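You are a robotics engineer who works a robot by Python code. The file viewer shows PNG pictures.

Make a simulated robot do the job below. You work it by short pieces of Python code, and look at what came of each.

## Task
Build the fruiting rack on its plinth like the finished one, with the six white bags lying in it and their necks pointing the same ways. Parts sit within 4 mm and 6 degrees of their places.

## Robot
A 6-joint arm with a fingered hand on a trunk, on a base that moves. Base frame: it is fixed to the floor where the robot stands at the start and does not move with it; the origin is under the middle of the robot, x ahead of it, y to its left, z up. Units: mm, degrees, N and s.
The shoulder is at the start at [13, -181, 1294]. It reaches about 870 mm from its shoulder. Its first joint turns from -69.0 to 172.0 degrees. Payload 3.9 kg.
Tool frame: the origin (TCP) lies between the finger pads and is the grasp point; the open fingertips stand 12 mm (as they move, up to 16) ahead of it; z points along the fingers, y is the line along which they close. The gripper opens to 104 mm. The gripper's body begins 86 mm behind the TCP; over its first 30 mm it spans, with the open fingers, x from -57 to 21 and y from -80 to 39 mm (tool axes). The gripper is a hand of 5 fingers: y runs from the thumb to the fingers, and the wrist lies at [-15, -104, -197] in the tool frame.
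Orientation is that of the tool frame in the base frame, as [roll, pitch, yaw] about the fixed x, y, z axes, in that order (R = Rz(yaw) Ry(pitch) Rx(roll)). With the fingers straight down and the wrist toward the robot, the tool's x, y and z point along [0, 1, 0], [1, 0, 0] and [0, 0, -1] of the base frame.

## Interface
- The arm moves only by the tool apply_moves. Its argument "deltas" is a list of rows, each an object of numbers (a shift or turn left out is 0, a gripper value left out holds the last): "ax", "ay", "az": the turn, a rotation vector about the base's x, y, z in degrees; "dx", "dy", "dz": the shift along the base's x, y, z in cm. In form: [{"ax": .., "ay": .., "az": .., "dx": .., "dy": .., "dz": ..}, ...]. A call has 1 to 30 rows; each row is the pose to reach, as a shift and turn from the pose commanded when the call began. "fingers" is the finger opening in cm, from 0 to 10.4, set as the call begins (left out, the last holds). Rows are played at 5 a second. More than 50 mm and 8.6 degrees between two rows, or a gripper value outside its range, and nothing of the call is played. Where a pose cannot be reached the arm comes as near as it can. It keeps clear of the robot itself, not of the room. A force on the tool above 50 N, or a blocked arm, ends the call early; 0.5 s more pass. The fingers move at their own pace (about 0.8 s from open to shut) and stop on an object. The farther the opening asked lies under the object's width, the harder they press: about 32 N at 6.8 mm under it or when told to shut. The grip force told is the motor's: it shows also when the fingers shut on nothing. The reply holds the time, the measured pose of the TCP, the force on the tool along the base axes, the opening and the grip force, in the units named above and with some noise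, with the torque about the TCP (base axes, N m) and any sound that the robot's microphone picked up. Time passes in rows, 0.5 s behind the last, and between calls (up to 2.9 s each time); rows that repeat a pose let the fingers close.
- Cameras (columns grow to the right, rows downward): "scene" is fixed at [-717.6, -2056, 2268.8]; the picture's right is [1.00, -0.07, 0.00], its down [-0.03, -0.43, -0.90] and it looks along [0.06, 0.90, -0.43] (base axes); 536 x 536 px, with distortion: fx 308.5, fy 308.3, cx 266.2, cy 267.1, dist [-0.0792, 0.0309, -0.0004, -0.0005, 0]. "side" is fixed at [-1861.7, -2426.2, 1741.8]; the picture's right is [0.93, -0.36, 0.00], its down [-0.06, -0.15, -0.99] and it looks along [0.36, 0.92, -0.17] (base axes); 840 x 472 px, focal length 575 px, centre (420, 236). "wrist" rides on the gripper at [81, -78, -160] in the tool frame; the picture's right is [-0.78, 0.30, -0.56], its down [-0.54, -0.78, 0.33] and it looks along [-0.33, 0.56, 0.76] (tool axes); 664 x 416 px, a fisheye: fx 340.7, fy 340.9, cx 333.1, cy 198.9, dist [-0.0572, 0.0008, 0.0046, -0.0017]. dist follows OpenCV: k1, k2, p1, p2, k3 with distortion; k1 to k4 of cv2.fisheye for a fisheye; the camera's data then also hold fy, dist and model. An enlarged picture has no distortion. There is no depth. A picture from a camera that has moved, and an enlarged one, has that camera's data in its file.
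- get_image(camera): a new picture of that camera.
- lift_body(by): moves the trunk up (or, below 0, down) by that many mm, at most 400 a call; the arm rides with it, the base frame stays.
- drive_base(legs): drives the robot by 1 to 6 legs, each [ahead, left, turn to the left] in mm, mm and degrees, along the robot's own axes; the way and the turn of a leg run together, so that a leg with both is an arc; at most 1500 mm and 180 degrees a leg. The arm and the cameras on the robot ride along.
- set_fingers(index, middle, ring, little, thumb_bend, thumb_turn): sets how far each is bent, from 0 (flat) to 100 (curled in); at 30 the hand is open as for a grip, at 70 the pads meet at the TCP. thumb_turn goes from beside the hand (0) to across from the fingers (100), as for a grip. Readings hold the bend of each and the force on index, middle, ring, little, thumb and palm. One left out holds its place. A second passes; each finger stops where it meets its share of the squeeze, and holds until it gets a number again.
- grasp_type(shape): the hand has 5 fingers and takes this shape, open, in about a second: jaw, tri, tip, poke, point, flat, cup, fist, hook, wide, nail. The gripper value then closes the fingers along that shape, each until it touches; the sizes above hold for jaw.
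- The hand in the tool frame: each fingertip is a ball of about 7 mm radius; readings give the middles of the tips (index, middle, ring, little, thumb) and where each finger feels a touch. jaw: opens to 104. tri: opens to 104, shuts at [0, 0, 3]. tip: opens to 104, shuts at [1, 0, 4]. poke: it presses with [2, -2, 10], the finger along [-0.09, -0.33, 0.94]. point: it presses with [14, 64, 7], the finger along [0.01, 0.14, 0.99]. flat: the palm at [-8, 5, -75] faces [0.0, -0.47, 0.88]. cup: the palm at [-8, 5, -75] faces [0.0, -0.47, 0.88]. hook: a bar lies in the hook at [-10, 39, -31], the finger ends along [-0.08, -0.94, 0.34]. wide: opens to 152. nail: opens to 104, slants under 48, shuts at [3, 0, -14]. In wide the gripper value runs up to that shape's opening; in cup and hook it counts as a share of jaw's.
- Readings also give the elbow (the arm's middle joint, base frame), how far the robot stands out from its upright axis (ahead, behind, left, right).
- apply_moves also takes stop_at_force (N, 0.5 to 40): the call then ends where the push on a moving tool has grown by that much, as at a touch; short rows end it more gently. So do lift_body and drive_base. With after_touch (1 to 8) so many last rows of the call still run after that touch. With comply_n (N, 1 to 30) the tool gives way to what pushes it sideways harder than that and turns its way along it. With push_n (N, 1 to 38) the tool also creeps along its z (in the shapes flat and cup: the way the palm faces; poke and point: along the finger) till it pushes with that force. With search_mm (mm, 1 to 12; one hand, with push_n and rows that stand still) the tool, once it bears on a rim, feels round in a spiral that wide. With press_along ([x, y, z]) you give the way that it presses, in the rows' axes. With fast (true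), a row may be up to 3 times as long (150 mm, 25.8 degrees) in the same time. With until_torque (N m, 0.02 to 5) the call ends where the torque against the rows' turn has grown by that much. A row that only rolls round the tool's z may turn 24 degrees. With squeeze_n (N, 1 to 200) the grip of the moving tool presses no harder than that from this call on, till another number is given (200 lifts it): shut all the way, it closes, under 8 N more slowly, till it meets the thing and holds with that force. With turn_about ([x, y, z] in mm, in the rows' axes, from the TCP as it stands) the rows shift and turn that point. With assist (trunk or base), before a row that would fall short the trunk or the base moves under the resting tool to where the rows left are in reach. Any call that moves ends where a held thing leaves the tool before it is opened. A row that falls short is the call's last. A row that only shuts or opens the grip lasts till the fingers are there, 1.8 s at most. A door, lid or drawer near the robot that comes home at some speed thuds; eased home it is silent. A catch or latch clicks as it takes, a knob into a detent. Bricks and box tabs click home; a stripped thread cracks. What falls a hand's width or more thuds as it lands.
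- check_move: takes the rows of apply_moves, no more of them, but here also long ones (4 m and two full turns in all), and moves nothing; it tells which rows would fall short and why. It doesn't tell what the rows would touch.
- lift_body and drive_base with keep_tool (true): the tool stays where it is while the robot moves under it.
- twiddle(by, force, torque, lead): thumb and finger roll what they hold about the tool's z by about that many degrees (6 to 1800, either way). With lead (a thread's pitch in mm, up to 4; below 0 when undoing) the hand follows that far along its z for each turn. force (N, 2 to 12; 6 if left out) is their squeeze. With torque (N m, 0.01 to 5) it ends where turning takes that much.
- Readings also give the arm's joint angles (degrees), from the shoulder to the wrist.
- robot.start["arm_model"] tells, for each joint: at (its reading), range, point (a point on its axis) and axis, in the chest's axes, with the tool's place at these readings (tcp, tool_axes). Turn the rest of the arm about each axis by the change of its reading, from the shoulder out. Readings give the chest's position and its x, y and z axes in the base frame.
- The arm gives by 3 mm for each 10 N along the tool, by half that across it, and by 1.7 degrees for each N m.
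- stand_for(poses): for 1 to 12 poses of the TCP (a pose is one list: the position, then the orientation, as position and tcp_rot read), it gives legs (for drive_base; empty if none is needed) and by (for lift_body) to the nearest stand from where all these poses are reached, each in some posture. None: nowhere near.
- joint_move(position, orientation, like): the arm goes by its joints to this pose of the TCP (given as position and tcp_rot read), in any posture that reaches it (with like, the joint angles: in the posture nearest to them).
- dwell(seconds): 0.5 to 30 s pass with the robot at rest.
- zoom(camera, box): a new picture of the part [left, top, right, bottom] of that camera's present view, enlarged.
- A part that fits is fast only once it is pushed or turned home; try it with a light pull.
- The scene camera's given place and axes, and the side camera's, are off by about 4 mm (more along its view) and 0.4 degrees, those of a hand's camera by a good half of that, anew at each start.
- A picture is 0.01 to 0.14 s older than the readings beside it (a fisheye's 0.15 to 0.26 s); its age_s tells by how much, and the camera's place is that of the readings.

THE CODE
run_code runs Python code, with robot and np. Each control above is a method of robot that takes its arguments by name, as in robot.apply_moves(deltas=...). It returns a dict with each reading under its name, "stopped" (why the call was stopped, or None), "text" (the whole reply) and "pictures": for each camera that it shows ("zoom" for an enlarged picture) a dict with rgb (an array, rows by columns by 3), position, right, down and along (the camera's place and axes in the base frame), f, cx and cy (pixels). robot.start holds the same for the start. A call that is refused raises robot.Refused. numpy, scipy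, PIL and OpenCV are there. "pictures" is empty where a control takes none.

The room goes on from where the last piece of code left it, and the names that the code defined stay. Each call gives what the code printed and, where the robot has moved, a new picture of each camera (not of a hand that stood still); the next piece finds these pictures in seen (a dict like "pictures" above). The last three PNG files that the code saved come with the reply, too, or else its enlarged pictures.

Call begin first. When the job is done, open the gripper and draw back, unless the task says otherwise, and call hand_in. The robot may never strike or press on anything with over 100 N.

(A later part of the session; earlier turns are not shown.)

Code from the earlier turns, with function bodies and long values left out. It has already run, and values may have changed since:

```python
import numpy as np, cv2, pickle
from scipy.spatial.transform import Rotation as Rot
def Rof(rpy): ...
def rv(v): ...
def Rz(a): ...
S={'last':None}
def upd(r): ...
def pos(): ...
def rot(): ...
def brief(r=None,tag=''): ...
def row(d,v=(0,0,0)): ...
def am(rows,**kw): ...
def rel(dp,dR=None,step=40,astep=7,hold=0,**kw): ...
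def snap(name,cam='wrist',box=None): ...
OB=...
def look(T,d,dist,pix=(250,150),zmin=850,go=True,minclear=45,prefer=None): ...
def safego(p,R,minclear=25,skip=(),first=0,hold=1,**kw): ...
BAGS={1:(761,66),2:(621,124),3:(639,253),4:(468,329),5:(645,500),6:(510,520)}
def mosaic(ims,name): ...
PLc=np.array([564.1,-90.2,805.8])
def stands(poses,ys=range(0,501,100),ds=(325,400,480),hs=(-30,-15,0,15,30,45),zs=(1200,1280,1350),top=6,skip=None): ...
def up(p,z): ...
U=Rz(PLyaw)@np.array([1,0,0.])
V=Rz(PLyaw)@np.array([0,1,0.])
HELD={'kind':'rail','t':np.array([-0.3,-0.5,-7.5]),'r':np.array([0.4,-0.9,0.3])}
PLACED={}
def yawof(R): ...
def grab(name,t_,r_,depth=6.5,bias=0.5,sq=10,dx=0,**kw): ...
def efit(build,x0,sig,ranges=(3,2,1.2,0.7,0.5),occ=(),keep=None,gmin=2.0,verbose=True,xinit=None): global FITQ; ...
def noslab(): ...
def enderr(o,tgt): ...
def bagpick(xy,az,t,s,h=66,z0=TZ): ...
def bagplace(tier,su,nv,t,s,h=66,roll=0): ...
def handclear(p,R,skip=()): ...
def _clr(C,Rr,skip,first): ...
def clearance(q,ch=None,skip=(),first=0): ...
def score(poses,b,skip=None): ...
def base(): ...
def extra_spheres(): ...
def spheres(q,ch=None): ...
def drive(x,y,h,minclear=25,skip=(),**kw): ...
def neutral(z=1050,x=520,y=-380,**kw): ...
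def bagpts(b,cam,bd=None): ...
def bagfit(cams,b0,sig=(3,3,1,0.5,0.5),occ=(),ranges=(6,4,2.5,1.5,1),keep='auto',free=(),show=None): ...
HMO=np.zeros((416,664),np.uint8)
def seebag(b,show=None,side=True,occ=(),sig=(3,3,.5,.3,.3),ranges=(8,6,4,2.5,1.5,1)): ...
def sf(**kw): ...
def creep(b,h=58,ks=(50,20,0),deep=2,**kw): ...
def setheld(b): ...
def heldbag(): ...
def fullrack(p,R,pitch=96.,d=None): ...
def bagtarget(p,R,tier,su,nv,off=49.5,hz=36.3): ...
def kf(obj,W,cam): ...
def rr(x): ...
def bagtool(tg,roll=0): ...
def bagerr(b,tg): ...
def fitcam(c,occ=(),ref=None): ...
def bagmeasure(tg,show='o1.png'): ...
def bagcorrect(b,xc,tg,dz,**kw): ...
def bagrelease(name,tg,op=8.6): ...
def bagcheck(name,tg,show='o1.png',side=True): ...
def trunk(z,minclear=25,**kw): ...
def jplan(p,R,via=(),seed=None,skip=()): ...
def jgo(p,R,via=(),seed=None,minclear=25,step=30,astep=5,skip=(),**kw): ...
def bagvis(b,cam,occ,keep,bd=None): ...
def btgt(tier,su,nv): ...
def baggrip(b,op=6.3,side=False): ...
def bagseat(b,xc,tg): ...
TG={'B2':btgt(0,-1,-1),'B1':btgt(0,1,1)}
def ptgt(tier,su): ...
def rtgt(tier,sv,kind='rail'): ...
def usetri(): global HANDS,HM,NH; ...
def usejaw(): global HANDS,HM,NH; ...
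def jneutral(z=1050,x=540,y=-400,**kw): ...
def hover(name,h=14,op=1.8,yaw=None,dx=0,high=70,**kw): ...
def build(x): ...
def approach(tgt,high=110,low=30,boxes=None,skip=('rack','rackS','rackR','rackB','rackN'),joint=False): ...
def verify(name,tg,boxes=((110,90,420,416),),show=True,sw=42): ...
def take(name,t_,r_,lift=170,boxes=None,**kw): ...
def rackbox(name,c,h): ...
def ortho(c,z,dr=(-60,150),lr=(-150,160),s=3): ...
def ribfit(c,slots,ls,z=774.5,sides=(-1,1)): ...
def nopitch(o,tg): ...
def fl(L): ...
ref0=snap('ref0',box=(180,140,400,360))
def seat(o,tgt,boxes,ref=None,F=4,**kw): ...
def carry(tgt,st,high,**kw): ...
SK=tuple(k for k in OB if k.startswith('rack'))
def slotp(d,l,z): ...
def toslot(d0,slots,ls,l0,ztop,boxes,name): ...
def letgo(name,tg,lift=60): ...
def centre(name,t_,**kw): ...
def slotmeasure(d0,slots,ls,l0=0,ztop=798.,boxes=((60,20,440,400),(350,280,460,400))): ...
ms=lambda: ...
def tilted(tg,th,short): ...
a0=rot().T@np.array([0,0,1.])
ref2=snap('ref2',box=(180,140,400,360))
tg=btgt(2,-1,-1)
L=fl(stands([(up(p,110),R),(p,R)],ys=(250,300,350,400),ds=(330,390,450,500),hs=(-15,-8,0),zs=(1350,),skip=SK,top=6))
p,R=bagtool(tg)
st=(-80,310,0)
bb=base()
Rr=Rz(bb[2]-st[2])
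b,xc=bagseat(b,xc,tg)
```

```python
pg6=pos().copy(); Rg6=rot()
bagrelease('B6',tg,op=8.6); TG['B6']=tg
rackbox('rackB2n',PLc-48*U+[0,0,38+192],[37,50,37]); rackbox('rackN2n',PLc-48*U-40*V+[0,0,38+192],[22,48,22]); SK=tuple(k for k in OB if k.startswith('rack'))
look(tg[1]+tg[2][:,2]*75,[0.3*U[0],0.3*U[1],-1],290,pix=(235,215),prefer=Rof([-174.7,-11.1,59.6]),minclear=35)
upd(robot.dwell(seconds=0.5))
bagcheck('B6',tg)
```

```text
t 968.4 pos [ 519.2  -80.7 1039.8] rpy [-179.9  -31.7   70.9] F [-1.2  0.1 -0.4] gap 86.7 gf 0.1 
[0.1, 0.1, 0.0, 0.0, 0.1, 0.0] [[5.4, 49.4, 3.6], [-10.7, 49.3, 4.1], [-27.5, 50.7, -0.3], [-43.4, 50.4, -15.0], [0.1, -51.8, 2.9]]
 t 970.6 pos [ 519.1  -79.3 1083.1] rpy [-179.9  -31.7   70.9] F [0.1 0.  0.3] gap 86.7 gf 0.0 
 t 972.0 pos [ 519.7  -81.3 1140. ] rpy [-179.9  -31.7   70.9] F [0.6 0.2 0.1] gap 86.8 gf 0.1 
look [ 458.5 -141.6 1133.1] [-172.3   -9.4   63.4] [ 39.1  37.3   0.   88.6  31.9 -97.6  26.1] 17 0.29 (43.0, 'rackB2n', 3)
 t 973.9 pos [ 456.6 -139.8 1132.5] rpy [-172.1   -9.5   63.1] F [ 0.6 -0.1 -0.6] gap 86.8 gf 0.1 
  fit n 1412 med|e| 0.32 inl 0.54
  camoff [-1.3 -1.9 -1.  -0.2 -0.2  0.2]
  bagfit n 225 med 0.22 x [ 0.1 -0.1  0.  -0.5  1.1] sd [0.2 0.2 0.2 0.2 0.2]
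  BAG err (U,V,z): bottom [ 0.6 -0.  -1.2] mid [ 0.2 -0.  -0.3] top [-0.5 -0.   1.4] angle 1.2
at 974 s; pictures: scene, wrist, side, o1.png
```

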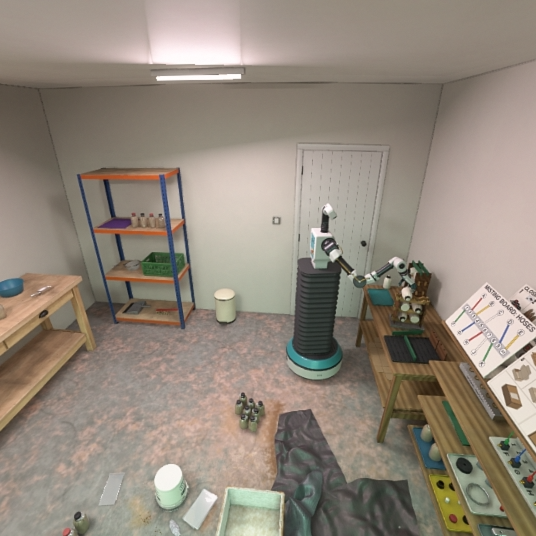

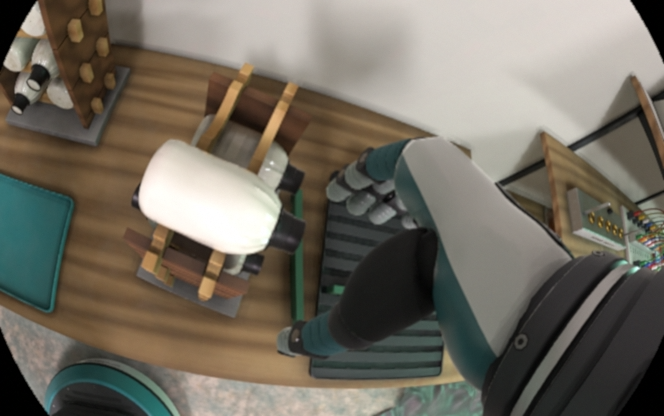

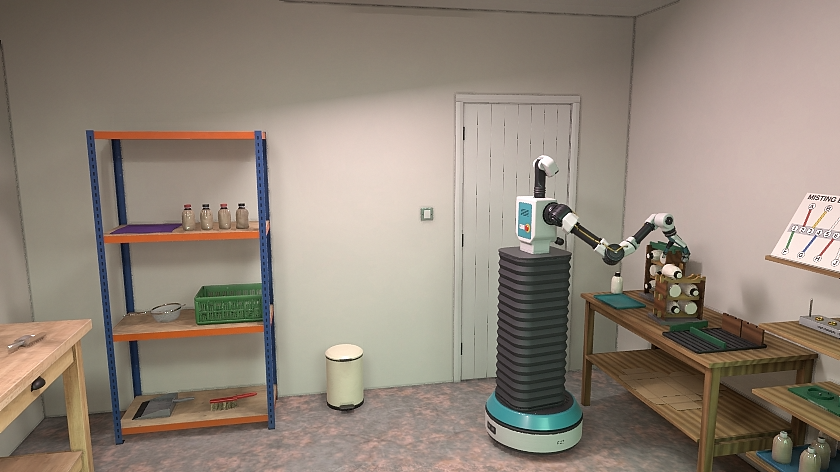

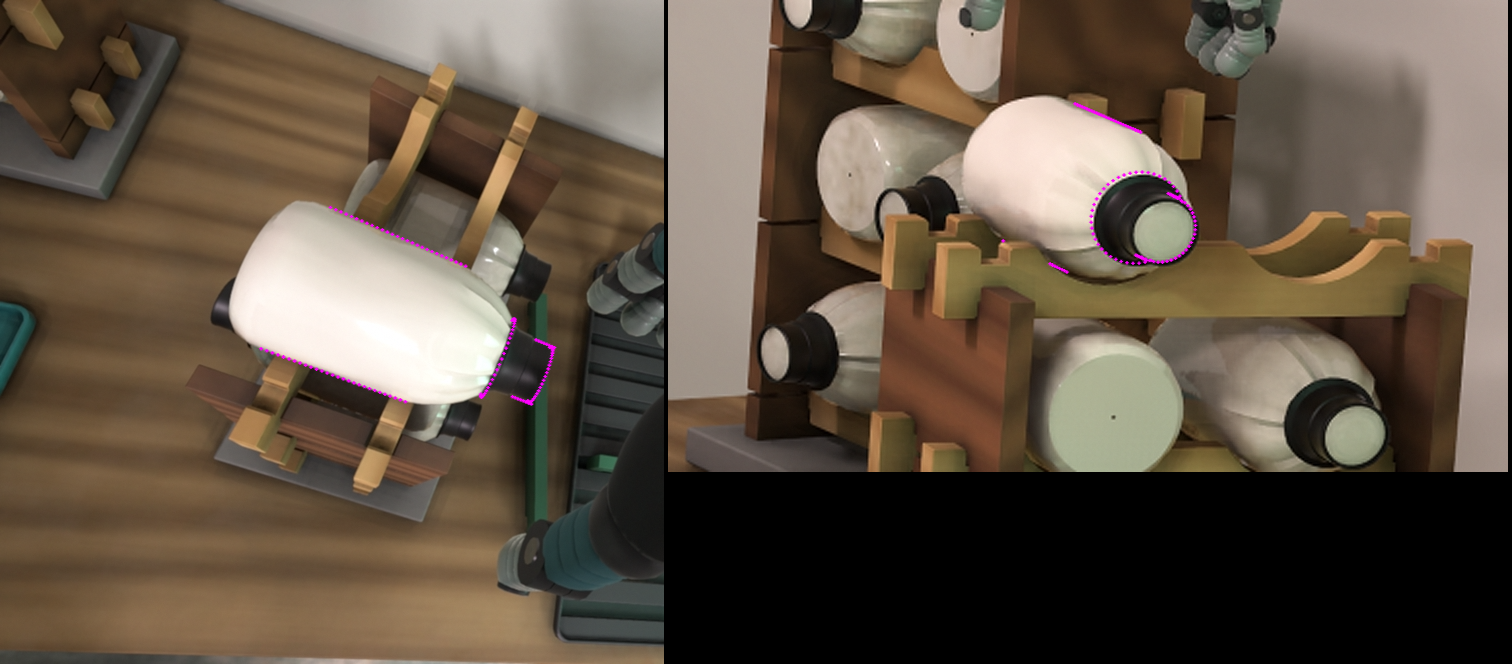

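```python
PLACED['B6']=TG['B6']
p,R=bagpick(BAGS[5],45,35,1,h=55); poses=[(up(p-R[:,2]*110,70),R),(p-R[:,2]*95,R),(p,R),(p+[-60,-40,170],R)]
L=fl(stands(poses,ys=(550,600,650,700),ds=(430,480,530),hs=(15,22,30),zs=(1150,1200),skip=('bag5',),top=6)); print(L)
brief(rel([0,0,50],step=25,fingers=10))
jneutral(z=1190,x=470,y=-400)
st=L[0]; drive(*st[1:4]); trunk(st[4])
jgo(up(p-R[:,2]*110,70),R)
upd(robot.dwell(seconds=0.5))
b=seebag(('bag',np.r_[BAGS[5],763.3],np.eye(3)),side=False,show='o1.png',sig=(4,4,1,.3,.3),ranges=(6,4,2.5,1.5,1))
```

```text
[(29, -96, 650, 22, 1200), (28, -87, 700, 15, 1150), (28, -113, 550, 30, 1150), (26, -87, 700, 15, 1200), (26, -113, 550, 30, 1200), (25, -36, 700, 15, 1200)]
 t 975.2 pos [ 457.2 -140.  1182. ] rpy [-172.2   -9.5   63.1] F [ 0.4 -0.6  0.1] gap 97.2 gf 0.0 
jplan [ 26.4  53.9   0.  116.5  53.  -95.2  21.2] clear (99.0, 'rackB2n', 1) sv [0.3 0.3 0.3 0.2 0.2 0.2 0.2 0.2 0.2 0.2]
 t 977.7 pos [ 392.5  -95.4 1186.1] rpy [-180.    -0.2   89.8] F [0.  0.  0.7] gap 97.2 gf 0.1 
[ 26.5  53.2   0.  116.4  52.2 -95.7  21. ]
drive ((106.0, 'rackB2n', 2), 'move first')
 t 981.4 pos [ 491.8  449.3 1185.2] rpy [-179.9   -0.1  111.7] F [0.3 0.7 0.6] gap 97.2 gf 0.1 
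base [-99.2, 650.7, 21.9]
 t 983.8 pos [ 490.9  450.4 1037. ] rpy [-179.8   -0.1  111.6] F [-0.2  0.3 -0.5] gap 97.2 gf 0.0 
chest [-108.8, 644.2, 1197.8] [-303.0, 154.0]
jplan [  2.4  48.1   0.  108.9   9.8 -50.5 111.9] clear (91.0, 'bag5', 1) sv [0.1 0.1 0.1 0.1 0.2 0.2 0.2 0.2 0.2 0.2]
 t 988.6 pos [582.1 433.6 947.9] rpy [179.7 -55.2  45.2] F [-0.2 -0.4  0.9] gap 97.2 gf 0.1 
[  2.5  47.4   0.  108.6   8.9 -50.1 111.6]
  bagfit n 116 med 0.13 x [ 0.2 -0.8  0.3  0.1 -0.1] sd [0.6 0.3 0.6 0.2 0.3]
  bag [646.4 503.7 763.6] h60 in tool [-48.1  -4.7 148.9]
at 989 s; pictures: scene, wrist, side, o1.png
```

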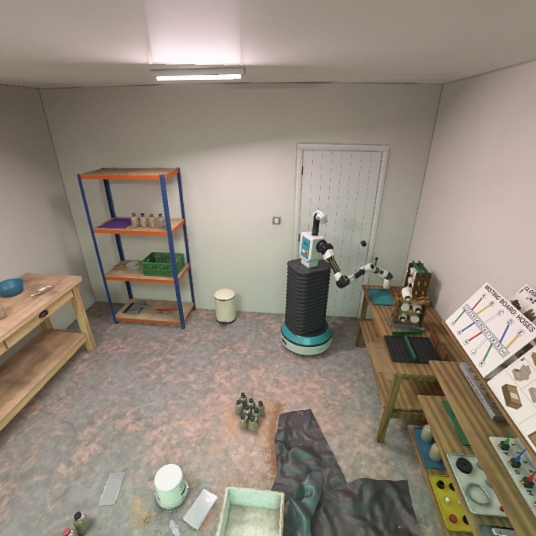

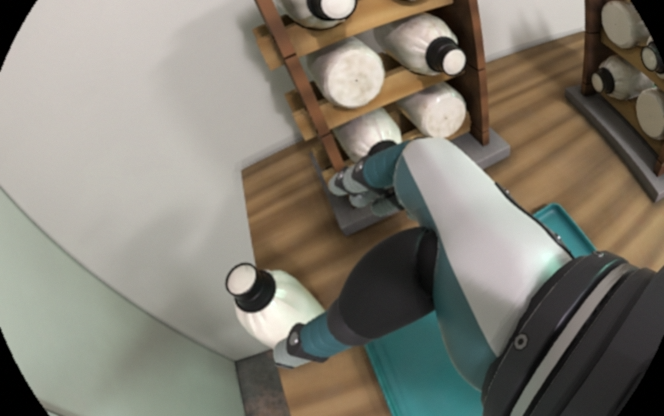

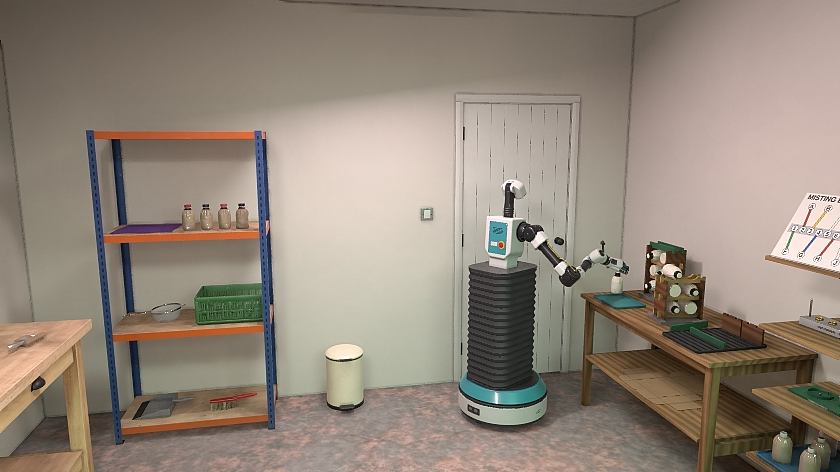

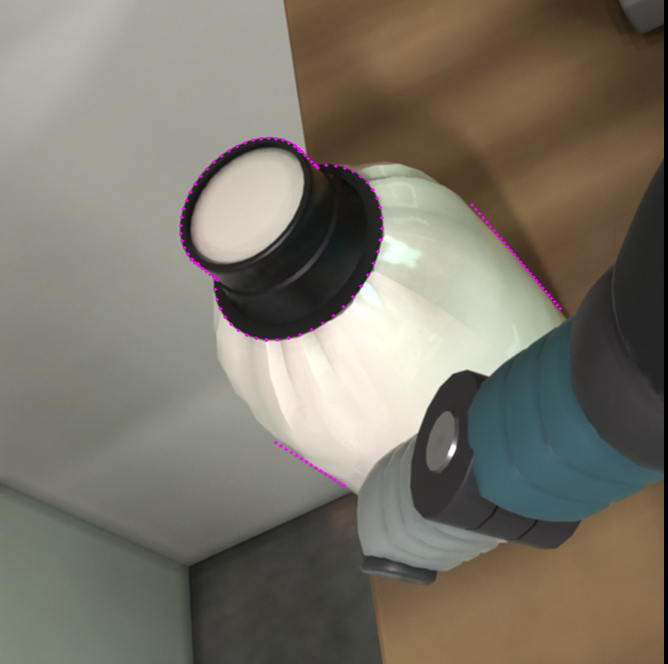

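```python
p,R=bagpick(b[1][:2],45,35,1,h=55,z0=763.3)
safego(p-R[:,2]*95,R,step=15,hold=3,minclear=15)
b=seebag(b,side=False,sig=(2,2,1,.3,.3),ranges=(4,2.5,1.5,1))
b=creep(b,h=55,ks=(55,25,0),deep=0,side=False,ranges=(5,4,2.5,1.5,1))
```

```text
path True [  4.5  35.6   0.   97.9   3.1 -41.6 104.5] 41 0.33 (51.0, 'bag5', 1)
 t 990.9 pos [588.2 444.6 875.7] rpy [-179.8  -55.    44.9] F [ 0.1 -0.7 -0.6] gap 97.2 gf 0.1 
  bagfit n 134 med 0.16 x [-0.5 -2.6 -0.6  0.  -0.2] sd [0.6 0.3 0.5 0.2 0.3]
  bag [646.2 501.2 763. ] h60 in tool [ 3.1  1.1 96.4]
 t 993.5 pos [614.4 469.5 851.6] rpy [-179.7  -55.    44.7] F [-0.9 -0.3  1. ] gap 97.2 gf 0.3 
  bagfit n 131 med 0.20 x [ 2.3  2.7  0.6 -0.  -0.1] sd [0.5 0.2 0.3 0.2 0.4]
  bag [648.6 503.9 763.6] h60 in tool [ 4.6 -0.3 55.5]
 t 995.3 pos [630.4 485.9 834.4] rpy [-179.7  -55.    44.7] F [-0.2 -0.5  0.5] gap 97.2 gf 0.1 
  bagfit n 107 med 0.17 x [-1.8 -0.7 -0.9  0.1 -0.2] sd [0.6 0.3 0.3 0.3 0.4]
  bag [647.  503.3 762.6] h60 in tool [ 3.8 -0.8 26. ]
 t 997.6 pos [645.3 502.5 819.9] rpy [-179.7  -55.1   44.7] F [ 0.2 -0.3 -0.3] gap 97.2 gf 0.0 
  bagfit n 99 med 0.12 x [ 0.9  1.4  0.1  0.  -0.1] sd [0.6 0.3 0.3 0.3 0.4]
  bag [648.1 504.7 762.7] h60 in tool [4.  0.  0.7]
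at 998 s; pictures: scene, wrist, side, o1.png
```

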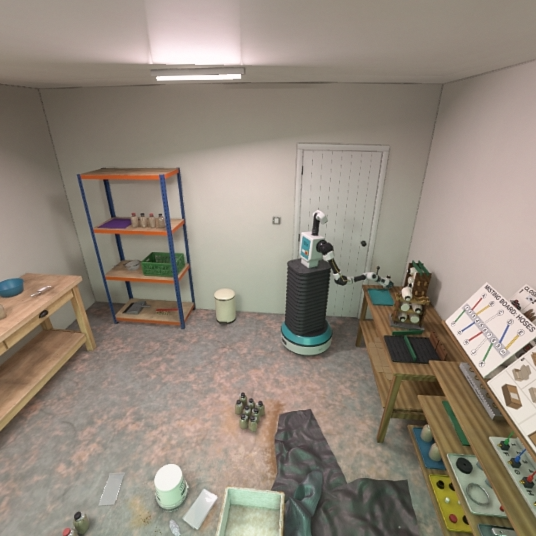

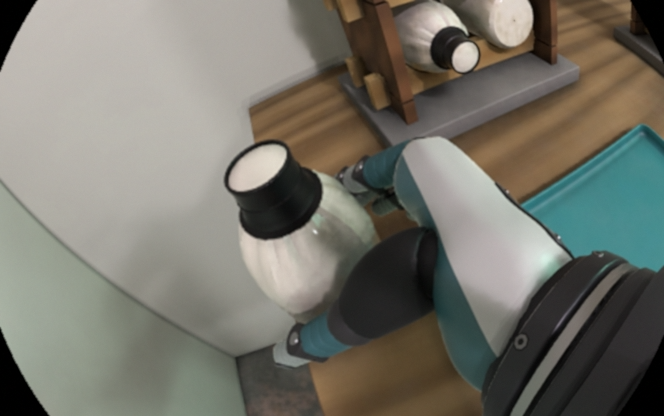

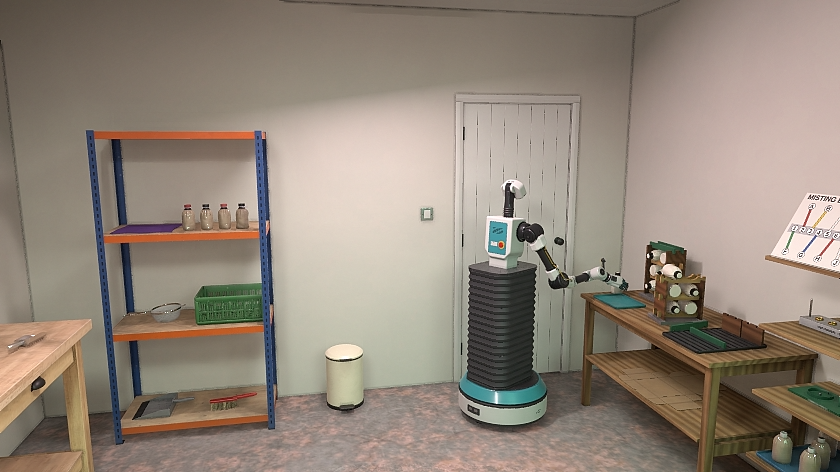

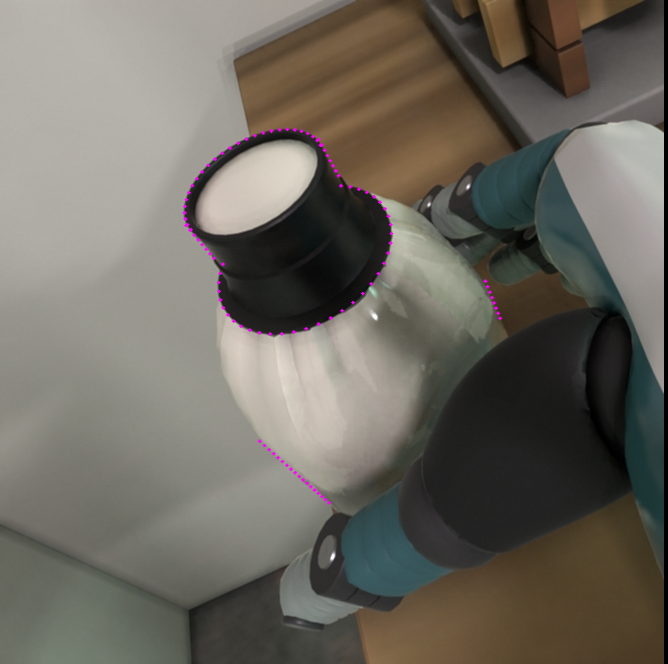

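```python
b=baggrip(b,op=5.7,side=False)
assert S['last']['finger_force']>12
OB.pop('bag5')
safego(pos()+[-60,-40,150],rot(),step=20,minclear=15,skip=('teal','table'))
trunk(1350)
tg=btgt(2,1,1); p,R=bagtool(tg)
L=fl(stands([(up(p,110),R),(p,R)],ys=(300,400,450,500,550),ds=(320,360,400,450),hs=(-8,0,8,15),zs=(1350,),skip=SK,top=8)); print(L)
```

```text
t 1001.3 pos [645.2 502.2 819.6] rpy [180.  -55.   45.1] F [ 1.  -0.3 -0.6] gap 65.0 gf 14.9 
   > touch: [[5.3, 38.7, 2.8], [-11.0, 36.4, 4.3], [-26.1, 34.4, 1.8], -, [-0.6, -33.9, 3.3]]
[6.3, 6.1, 2.2, 0.0, 13.8, 0.0] [[5.9, 42.3, 3.4], [-10.2, 42.0, 4.2], [-27.4, 38.9, -0.4], [-42.0, 34.9, -10.3], [0.5, -39.8, 3.2]]
  bagfit n 103 med 0.10 x [ 1.  -1.6  0.5  0.1 -0.6] sd [0.9 0.3 0.4 0.3 0.8]
  bag [649.8 503.2 763.2] h60 in tool [4.5 1.8 0.2]
  held bottom [-43.9   2.6  35.6] axis [ 0.8 -0.  -0.6] h at TCP 56.5
 t 1003.3 pos [645.7 501.6 839.9] rpy [-179.9  -55.    44.9] F [ 0.1 -0.1 -2.7] gap 64.5 gf 14.9 
   > touch: [[4.7, 37.9, 2.1], [-10.6, 36.9, 4.3], [-25.7, 33.9, 1.7], -, [-1.9, -34.4, 2.1]]
[-0.08, 0.05, -2.61] [-0.01, 0.01, 0.04] [6.0, 6.1, 2.5, 0.0, 14.6, 0.0]
  bagfit n 101 med 0.11 x [-0.3 -0.3 -0.1  0.8 -1. ] sd [0.9 0.3 0.4 0.3 0.8]
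  bag [651.1 503.2 783.4] h60 in tool [4.3 1.8 0. ]
  held bottom [-43.4   2.7  36.4] axis [ 0.8 -0.  -0.6] h at TCP 56.6
path True [  9.4  44.5   0.  112.   11.3 -59.3 106.5] 32 0.26 (80.0, 'model', 5)
 t 1005.4 pos [585.5 462.5 990.1] rpy [-179.9  -55.    44.9] F [-0.5 -0.3 -2.9] gap 64.2 gf 15.3 
   > touch: [[4.2, 37.9, 2.2], [-10.8, 36.8, 4.4], [-25.7, 34.0, 2.2], -, [-2.1, -33.9, 1.9]]
 t 1007.9 pos [ 585.4  460.9 1141.9] rpy [-179.7  -54.9   44.8] F [-0.2 -0.1 -2.6] gap 67.0 gf 14.9 
   > touch: [[5.4, 38.9, 2.7], [-10.0, 37.3, 4.8], [-25.6, 33.9, 2.4], -, [0.2, -33.9, 3.1]]
chest [-125.1, 637.4, 1351.6] [-455.0, 2.0]
[(32, 100, 550, 0, 1350), (31, 51, 500, 0, 1350), (31, 43, 450, 0, 1350), (31, 92, 500, 0, 1350), (30, -6, 400, 8, 1350), (30, 100, 550, -8, 1350), (30, 2, 450, 8, 1350), (30, 51, 500, 8, 1350)]
at 1008 s; pictures: scene, wrist, side, o1.png
```

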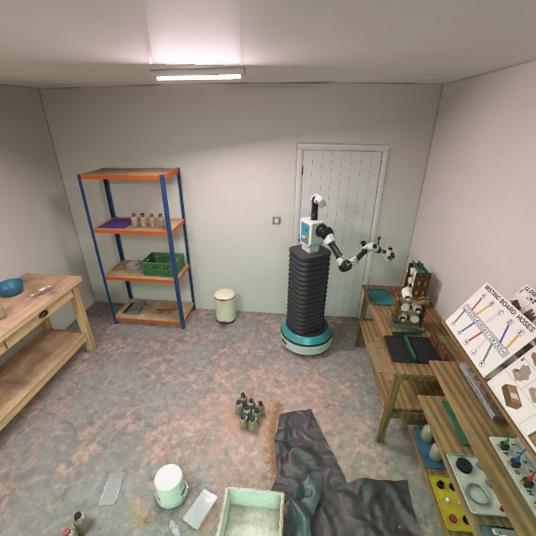

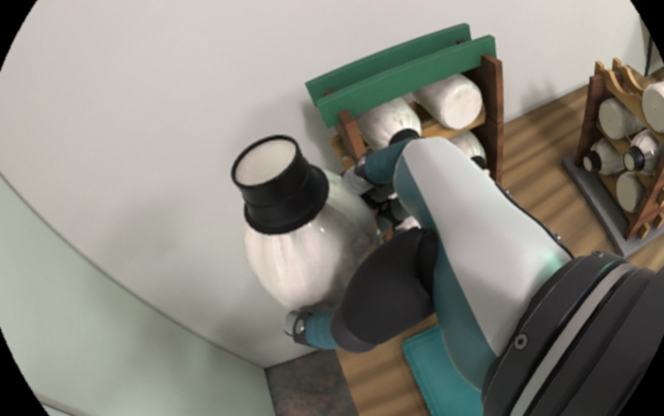

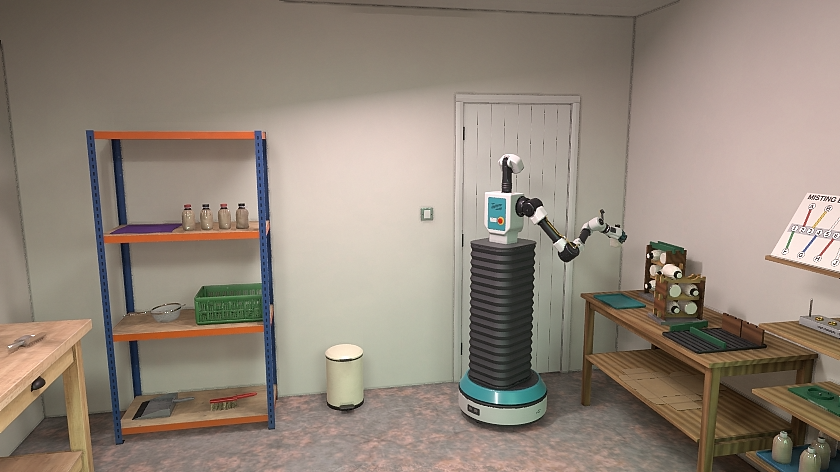

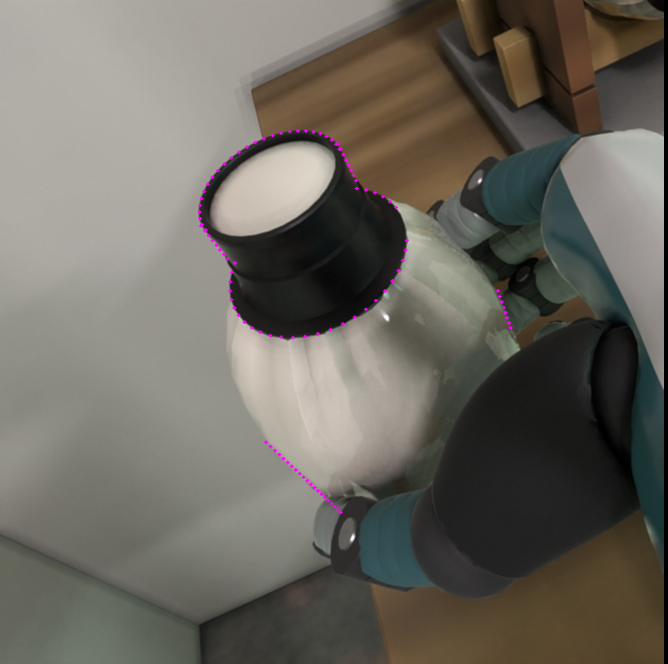

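```python
bb=base(); Rr=Rz(bb[2])
jgo(np.r_[bb[:2],0]+Rr@[500,-520,1175],Rr@(rv(Rot.from_matrix(R@(Rz(-bb[2])@rot()).T).as_rotvec(degrees=True)*0.6)@Rz(-bb[2])@rot()))
drive(51,490,0,minclear=40)
jgo(up(p,120),R)
safego(up(p,55),R,minclear=0,step=15,hold=3)
b,xc=bagmeasure(tg)
```

```text
jplan [ 26.9  46.6   0.  103.1  18.4 -91.6  38.4] clear (114.0, 'mneck', 30) sv [0.3 0.3 0.3 0.3 0.3 0.3 0.3 0.2 0.2 0.2]
 t 1011.1 pos [ 561.2  349.5 1173.2] rpy [170.8   0.7  72.8] F [ 0.3 -0.5 -2.2] gap 67.6 gf 15.1 
   > touch: [[4.8, 37.6, 3.1], [-10.8, 36.8, 6.1], [-26.3, 33.6, 1.8], -, [-0.5, -34.8, 2.8]]
[ 27.5  46.    0.  103.   17.5 -92.2  38.1]
drive ((44.0, 'rackB2n', 30), 'turn first')
 t 1014.6 pos [ 550.9  -34.  1172.8] rpy [170.6   0.8  50.8] F [ 0.1 -0.3 -2.4] gap 66.0 gf 14.6 
   > touch: [[5.8, 38.3, 2.9], [-10.7, 36.4, 4.4], [-24.9, 33.0, 1.7], -, [0.5, -34.7, 3.2]]
base [50.6, 492.6, 0.0]
jplan [ 49.4  27.6   0.   64.7 -15.4 -78.6  -9.8] clear (42.0, 'rackB2n', 30) sv [0.2 0.3 0.3 0.3 0.3 0.3 0.3 0.3 0.3 0.3]
 t 1017.1 pos [ 611.2 -104.2 1154.6] rpy [-179.8   37.3   69.2] F [ 0.1  0.6 -2.7] gap 66.7 gf 14.9 
   > touch: [[5.3, 38.1, 3.1], [-10.5, 37.3, 4.5], [-25.1, 32.7, 1.6], -, [0.8, -34.5, 2.6]]
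[ 49.4  27.6   0.   64.7 -15.7 -78.6  -9.8]
path True [ 43.2  27.    0.   62.6 -15.9 -72.1  -4.9] 40 0.31 (10.0, 'rackB2n', 0)
 t 1018.8 pos [ 611.   -99.4 1091.7] rpy [180.   37.3  69.1] F [-0.5  0.4 -2.6] gap 66.6 gf 15.1 
   > touch: [[4.8, 38.0, 3.5], [-10.5, 36.7, 5.5], [-24.8, 33.1, 1.5], -, [0.2, -34.7, 2.9]]
  fit n 530 med|e| 0.20 inl 0.67
  camoff [-0.4 -2.8  0.2 -0.1 -0.2  0.3]
  bagfit n 217 med 0.24 x [-0.3 -0.5 -0.4  1.9 -1.1] sd [0.2 0.1 0.2 0.1 0.2]
  held bottom [-42.5   2.3  38.1] axis [ 0.8 -0.  -0.6] h at TCP 57.1
  BAG err (U,V,z): bottom [ 1.4 -3.4 51.9] mid [ 1.7 -3.4 53.8] top [ 2.  -3.5 56.9] angle 2.1
at 1019 s; pictures: scene, wrist, side, o1.png
```

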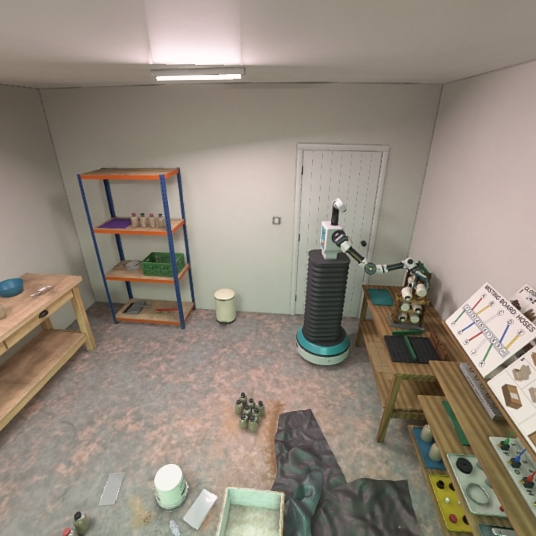

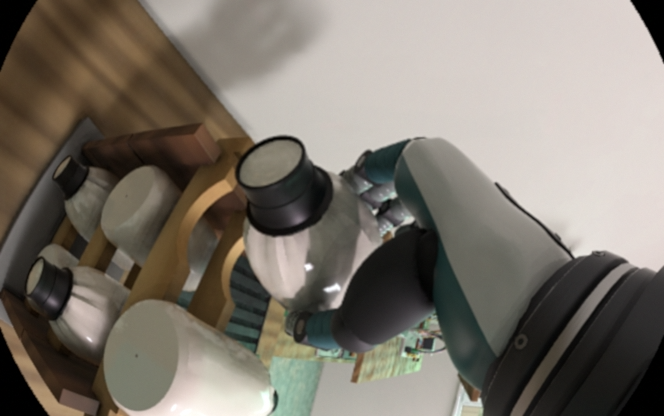

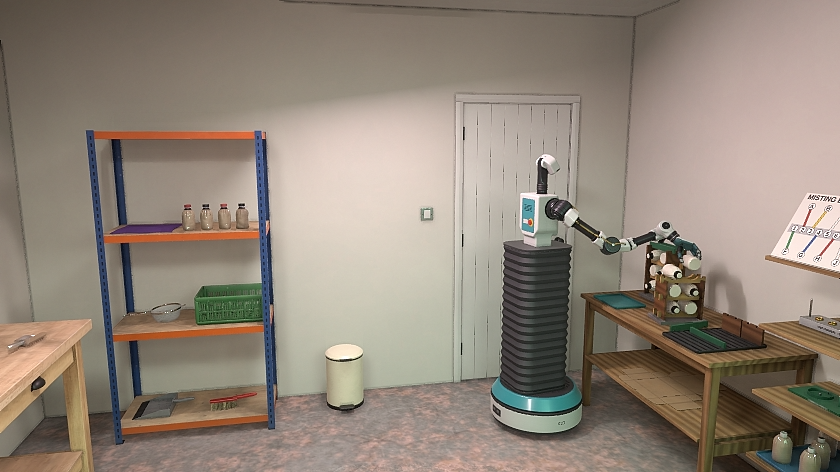

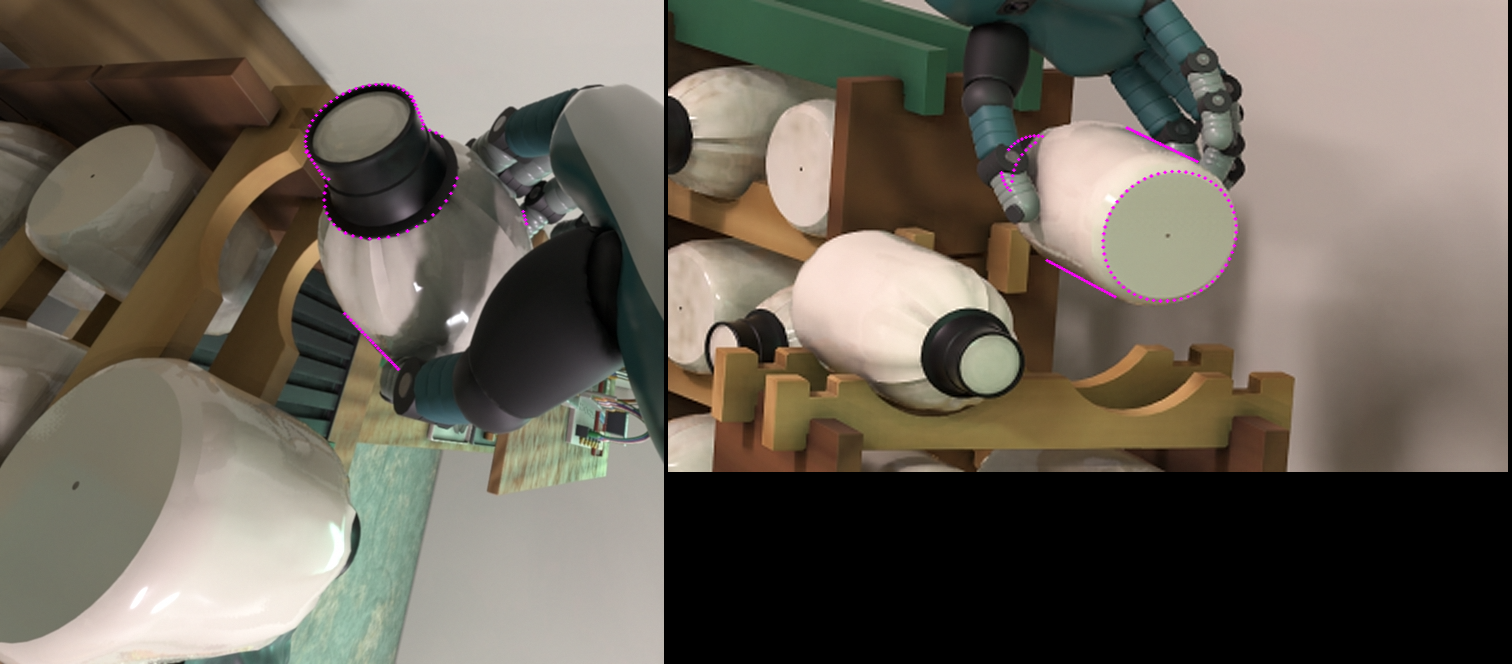

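```python
r=bagcorrect(b,xc,tg,32,stop_at_force=4)
b,xc=bagmeasure(tg,None)
b,xc=bagseat(b,xc,tg)
```

```text
t 1020.4 pos [ 610.2  -95.4 1071. ] rpy [179.7  39.1  69.5] F [-0.8 -0.7 -2.4] gap 66.4 gf 16.0 
   > touch: [[4.7, 38.9, 3.1], [-10.5, 36.9, 4.9], [-24.8, 33.1, 1.8], -, [-0.5, -33.7, 2.8]]
  fit n 514 med|e| 0.17 inl 0.71
  camoff [-0.3 -2.9 -1.3 -0.3 -0.1  0.2]
  bagfit n 210 med 0.30 x [-0.2  0.1 -0.1  0.2  0. ] sd [0.2 0.1 0.2 0.1 0.2]
  held bottom [-42.6   1.9  38.2] axis [ 0.8 -0.  -0.6] h at TCP 57.2
  BAG err (U,V,z): bottom [-0.5 -0.2 31.6] mid [-0.5 -0.2 31.9] top [-0.5 -0.2 32.2] angle 0.3
 t 1021.6 pos [ 610.8  -94.3 1056.9] rpy [179.6  39.5  69.4] F [-0.5 -0.5 -2.1] gap 65.5 gf 15.1 
   > touch: [[4.5, 37.8, 2.6], [-11.1, 37.2, 4.0], [-24.5, 33.1, 2.3], -, [-1.2, -34.4, 3.0]]
  fit n 489 med|e| 0.17 inl 0.70
  camoff [ 0.2 -3.3 -0.3 -0.3 -0.1  0.2]
  bagfit n 217 med 0.26 x [0.3 0.3 0.2 0.3 0. ] sd [0.2 0.1 0.2 0.1 0.2]
  held bottom [-41.9   1.7  38.6] axis [ 0.8  0.  -0.6] h at TCP 56.9
  BAG err (U,V,z): bottom [ 0.   1.1 18.3] mid [ 0.2  1.1 18.3] top [ 0.6  1.1 18.5] angle 0.3
 t 1022.8 pos [ 611.1  -96.2 1043.9] rpy [179.6  39.5  69.4] F [ 0.4  0.  -1.5] gap 65.5 gf 15.4 
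   > touch: [[5.2, 38.3, 2.5], [-10.7, 36.8, 3.7], [-25.5, 33.4, 2.2], -, [0.3, -34.4, 2.8]]
  fit n 446 med|e| 0.17 inl 0.69
  camoff [-1.  -2.1 -0.7 -0.4 -0.   0.2]
  bagfit n 216 med 0.25 x [ 0.1 -0.  -0.1 -0.  -0. ] sd [0.2 0.1 0.2 0.1 0.2]
  held bottom [-42.    1.8  38.7] axis [ 0.8 -0.  -0.6] h at TCP 57.1
  BAG err (U,V,z): bottom [-0.3  0.   4.9] mid [-0.2  0.   4.8] top [0.  0.  4.8] angle 0.2
  BAG err (U,V,z): bottom [-0.3  0.   4.9] mid [-0.2  0.   4.8] top [0.  0.  4.8] angle 0.2
 t 1024.7 pos [ 609.1  -96.6 1038.6] rpy [179.6  39.5  69.4] F [ 1.3  0.6 -0.7] gap 65.5 gf 15.2 STOP:stopped in row 7: the force on the tool changed by as much as was asked; the commanded pose now lies on the row's line, as far along as the tool got
   > touch: [[5.2, 37.5, 3.0], [-10.2, 37.3, 3.6], [-26.4, 32.7, 2.1], -, [-1.0, -34.4, 1.6]]
[0.5, 0.21, -0.89] [6.8, 6.5, 2.4, 0.1, 14.7, 0.1]
  fit n 435 med|e| 0.22 inl 0.67
  camoff [ 1.2 -1.1 -0.4 -0.5  0.1  0.2]
  bagfit n 199 med 0.27 x [ 0.5  0.1 -0.6  0.2 -0.5] sd [0.2 0.1 0.2 0.1 0.2]
  held bottom [-41.8   2.4  39.9] axis [ 0.8 -0.  -0.6] h at TCP 57.7
  BAG err (U,V,z): bottom [ 0.  -0.  -0.8] mid [-0.  -0.  -0.6] top [-0.2 -0.  -0.2] angle 0.3
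at 1025 s; pictures: scene, wrist, side, o1.png
```

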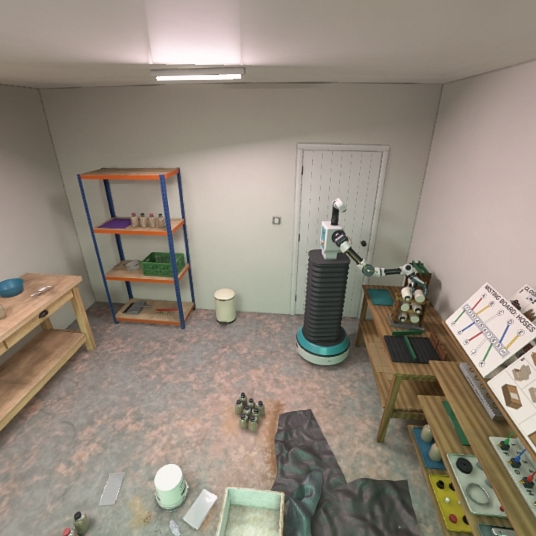

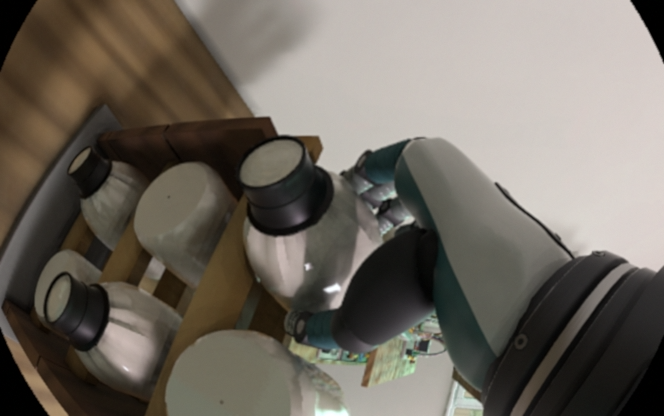

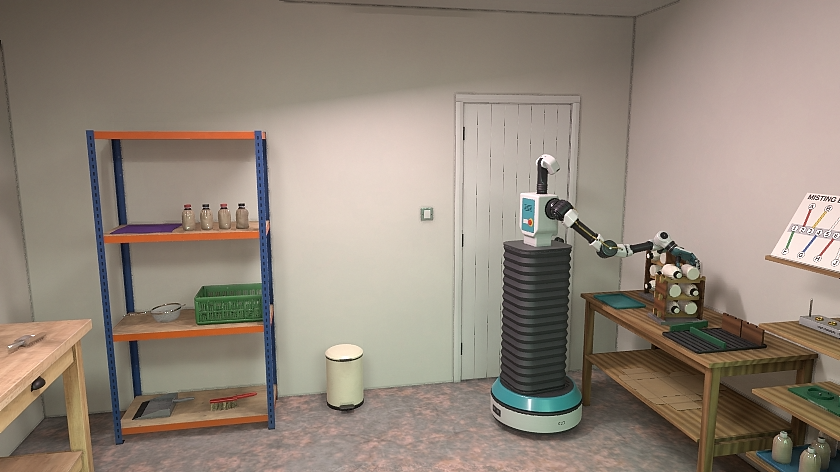

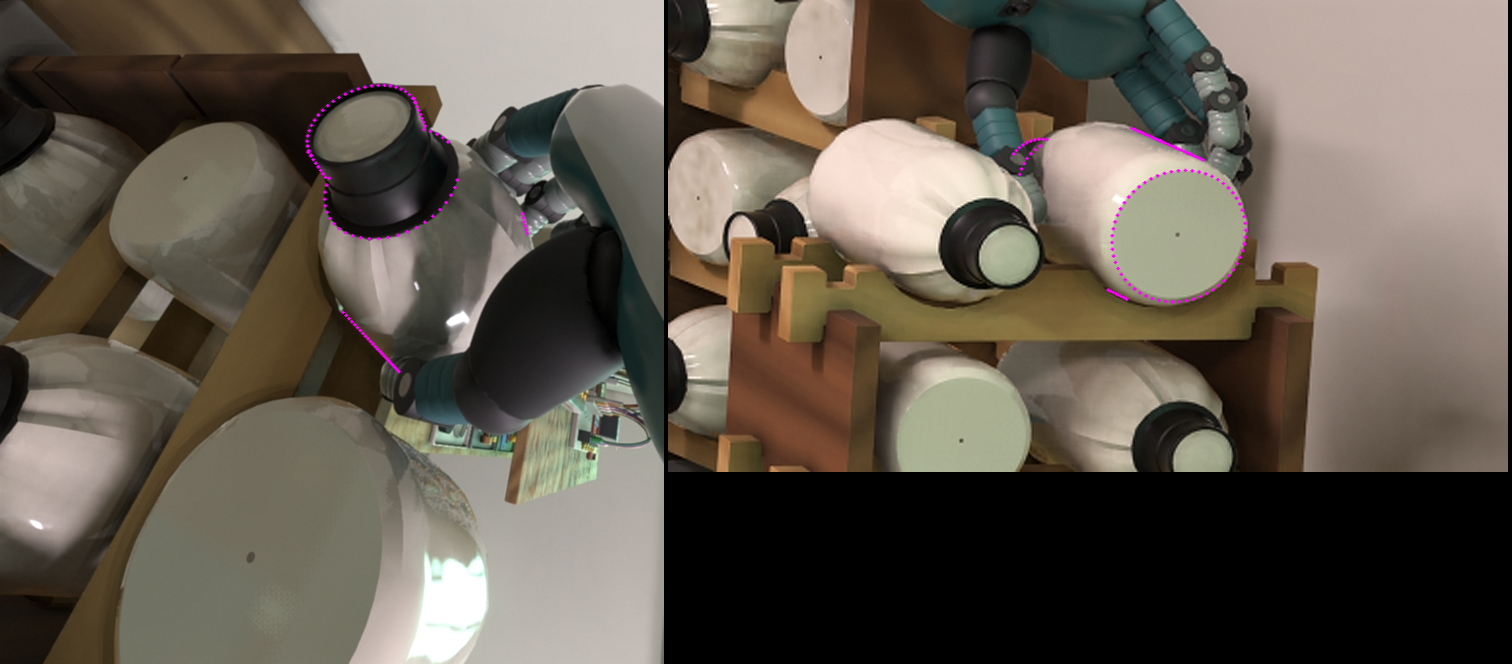

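```python
r=am([row([0,0,0])]*5,fingers=7.8); brief(r); print(r['finger forces'],r['fingertips']); HELD['kind']=None
r=rel([0,0,45],step=5,stop_at_force=3); brief(r); assert not r['stopped']
brief(rel([0,0,65],step=15)); PLACED['B5']=tg; TG['B5']=tg
rackbox('rackB2',PLc+[0,0,38+192],[85,50,37]); rackbox('rackN2',PLc+[0,0,38+192],[70,88,22]); OB.pop('rackB2n'); OB.pop('rackN2n')
SK=tuple(k for k in OB if k.startswith('rack'))
look(PLc+[0,0,230],[0.3*U[0],0.3*U[1],-1],310,pix=(225,215),prefer=Rof([-174.7,-11.1,59.6]),minclear=35)
upd(robot.dwell(seconds=0.5))
bagcheck('B5',tg,side=False); bagcheck('B6',TG['B6'],show='o2.png',side=False)
```

```text
t 1027.1 pos [ 609.2  -96.7 1038.5] rpy [179.6  39.5  69.4] F [-0.5  0.   0.2] gap 79.7 gf 0.1 
[0.0, 0.0, 0.1, 0.0, 0.0, 0.0] [[5.7, 46.8, 4.3], [-10.5, 46.3, 3.9], [-27.1, 46.3, -0.6], [-42.3, 47.3, -15.2], [-0.2, -47.1, 3.0]]
 t 1029.3 pos [ 610.5  -96.2 1084. ] rpy [179.6  39.5  69.4] F [-0.7  0.1 -0.6] gap 79.7 gf 0.0 
 t 1030.7 pos [ 609.6  -98.2 1149.8] rpy [179.6  39.5  69.4] F [-0.2  0.6  0.3] gap 79.7 gf 0.0 
look [ 507.3 -137.1 1154.9] [-173.1   -7.9   63.5] [ 33.2  63.4   0.   74.9  57.1 -84.4  13.7] 26 0.15 (63.0, 'rackB2', 1)
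 t 1032.9 pos [ 507.5 -135.1 1154.8] rpy [-173.    -7.8   63.4] F [ 1.  -0.3 -0.3] gap 79.7 gf 0.1 
  fit n 242 med|e| 0.13 inl 0.73
  camoff [-2.7 -2.   0.3 -0.2 -0.5  0.2]
  bagfit n 122 med 0.38 x [-0.1 -1.3 -0.9  1.2  1.9] sd [0.8 0.4 0.3 0.3 0.6]
  BAG err (U,V,z): bottom [ 0.1 -0.9 -2.2] mid [-1.  -0.9 -0.6] top [-2.7 -1.   2.2] angle 2.2
  fit n 823 med|e| 0.26 inl 0.62
  camoff [-0.3 -2.6 -0.9 -0.2 -0.1  0.2]
  bagfit n 125 med 0.30 x [ 0.3 -0.3 -0.6 -0.3  1.7] sd [0.8 0.2 0.3 0.2 0.8]
  BAG err (U,V,z): bottom [ 0.7  0.6 -1.7] mid [ 0.4  0.6 -0.2] top [-0.1  0.6  2.4] angle 1.8
at 1033 s; pictures: scene, wrist, side, o1.png, o2.png
```

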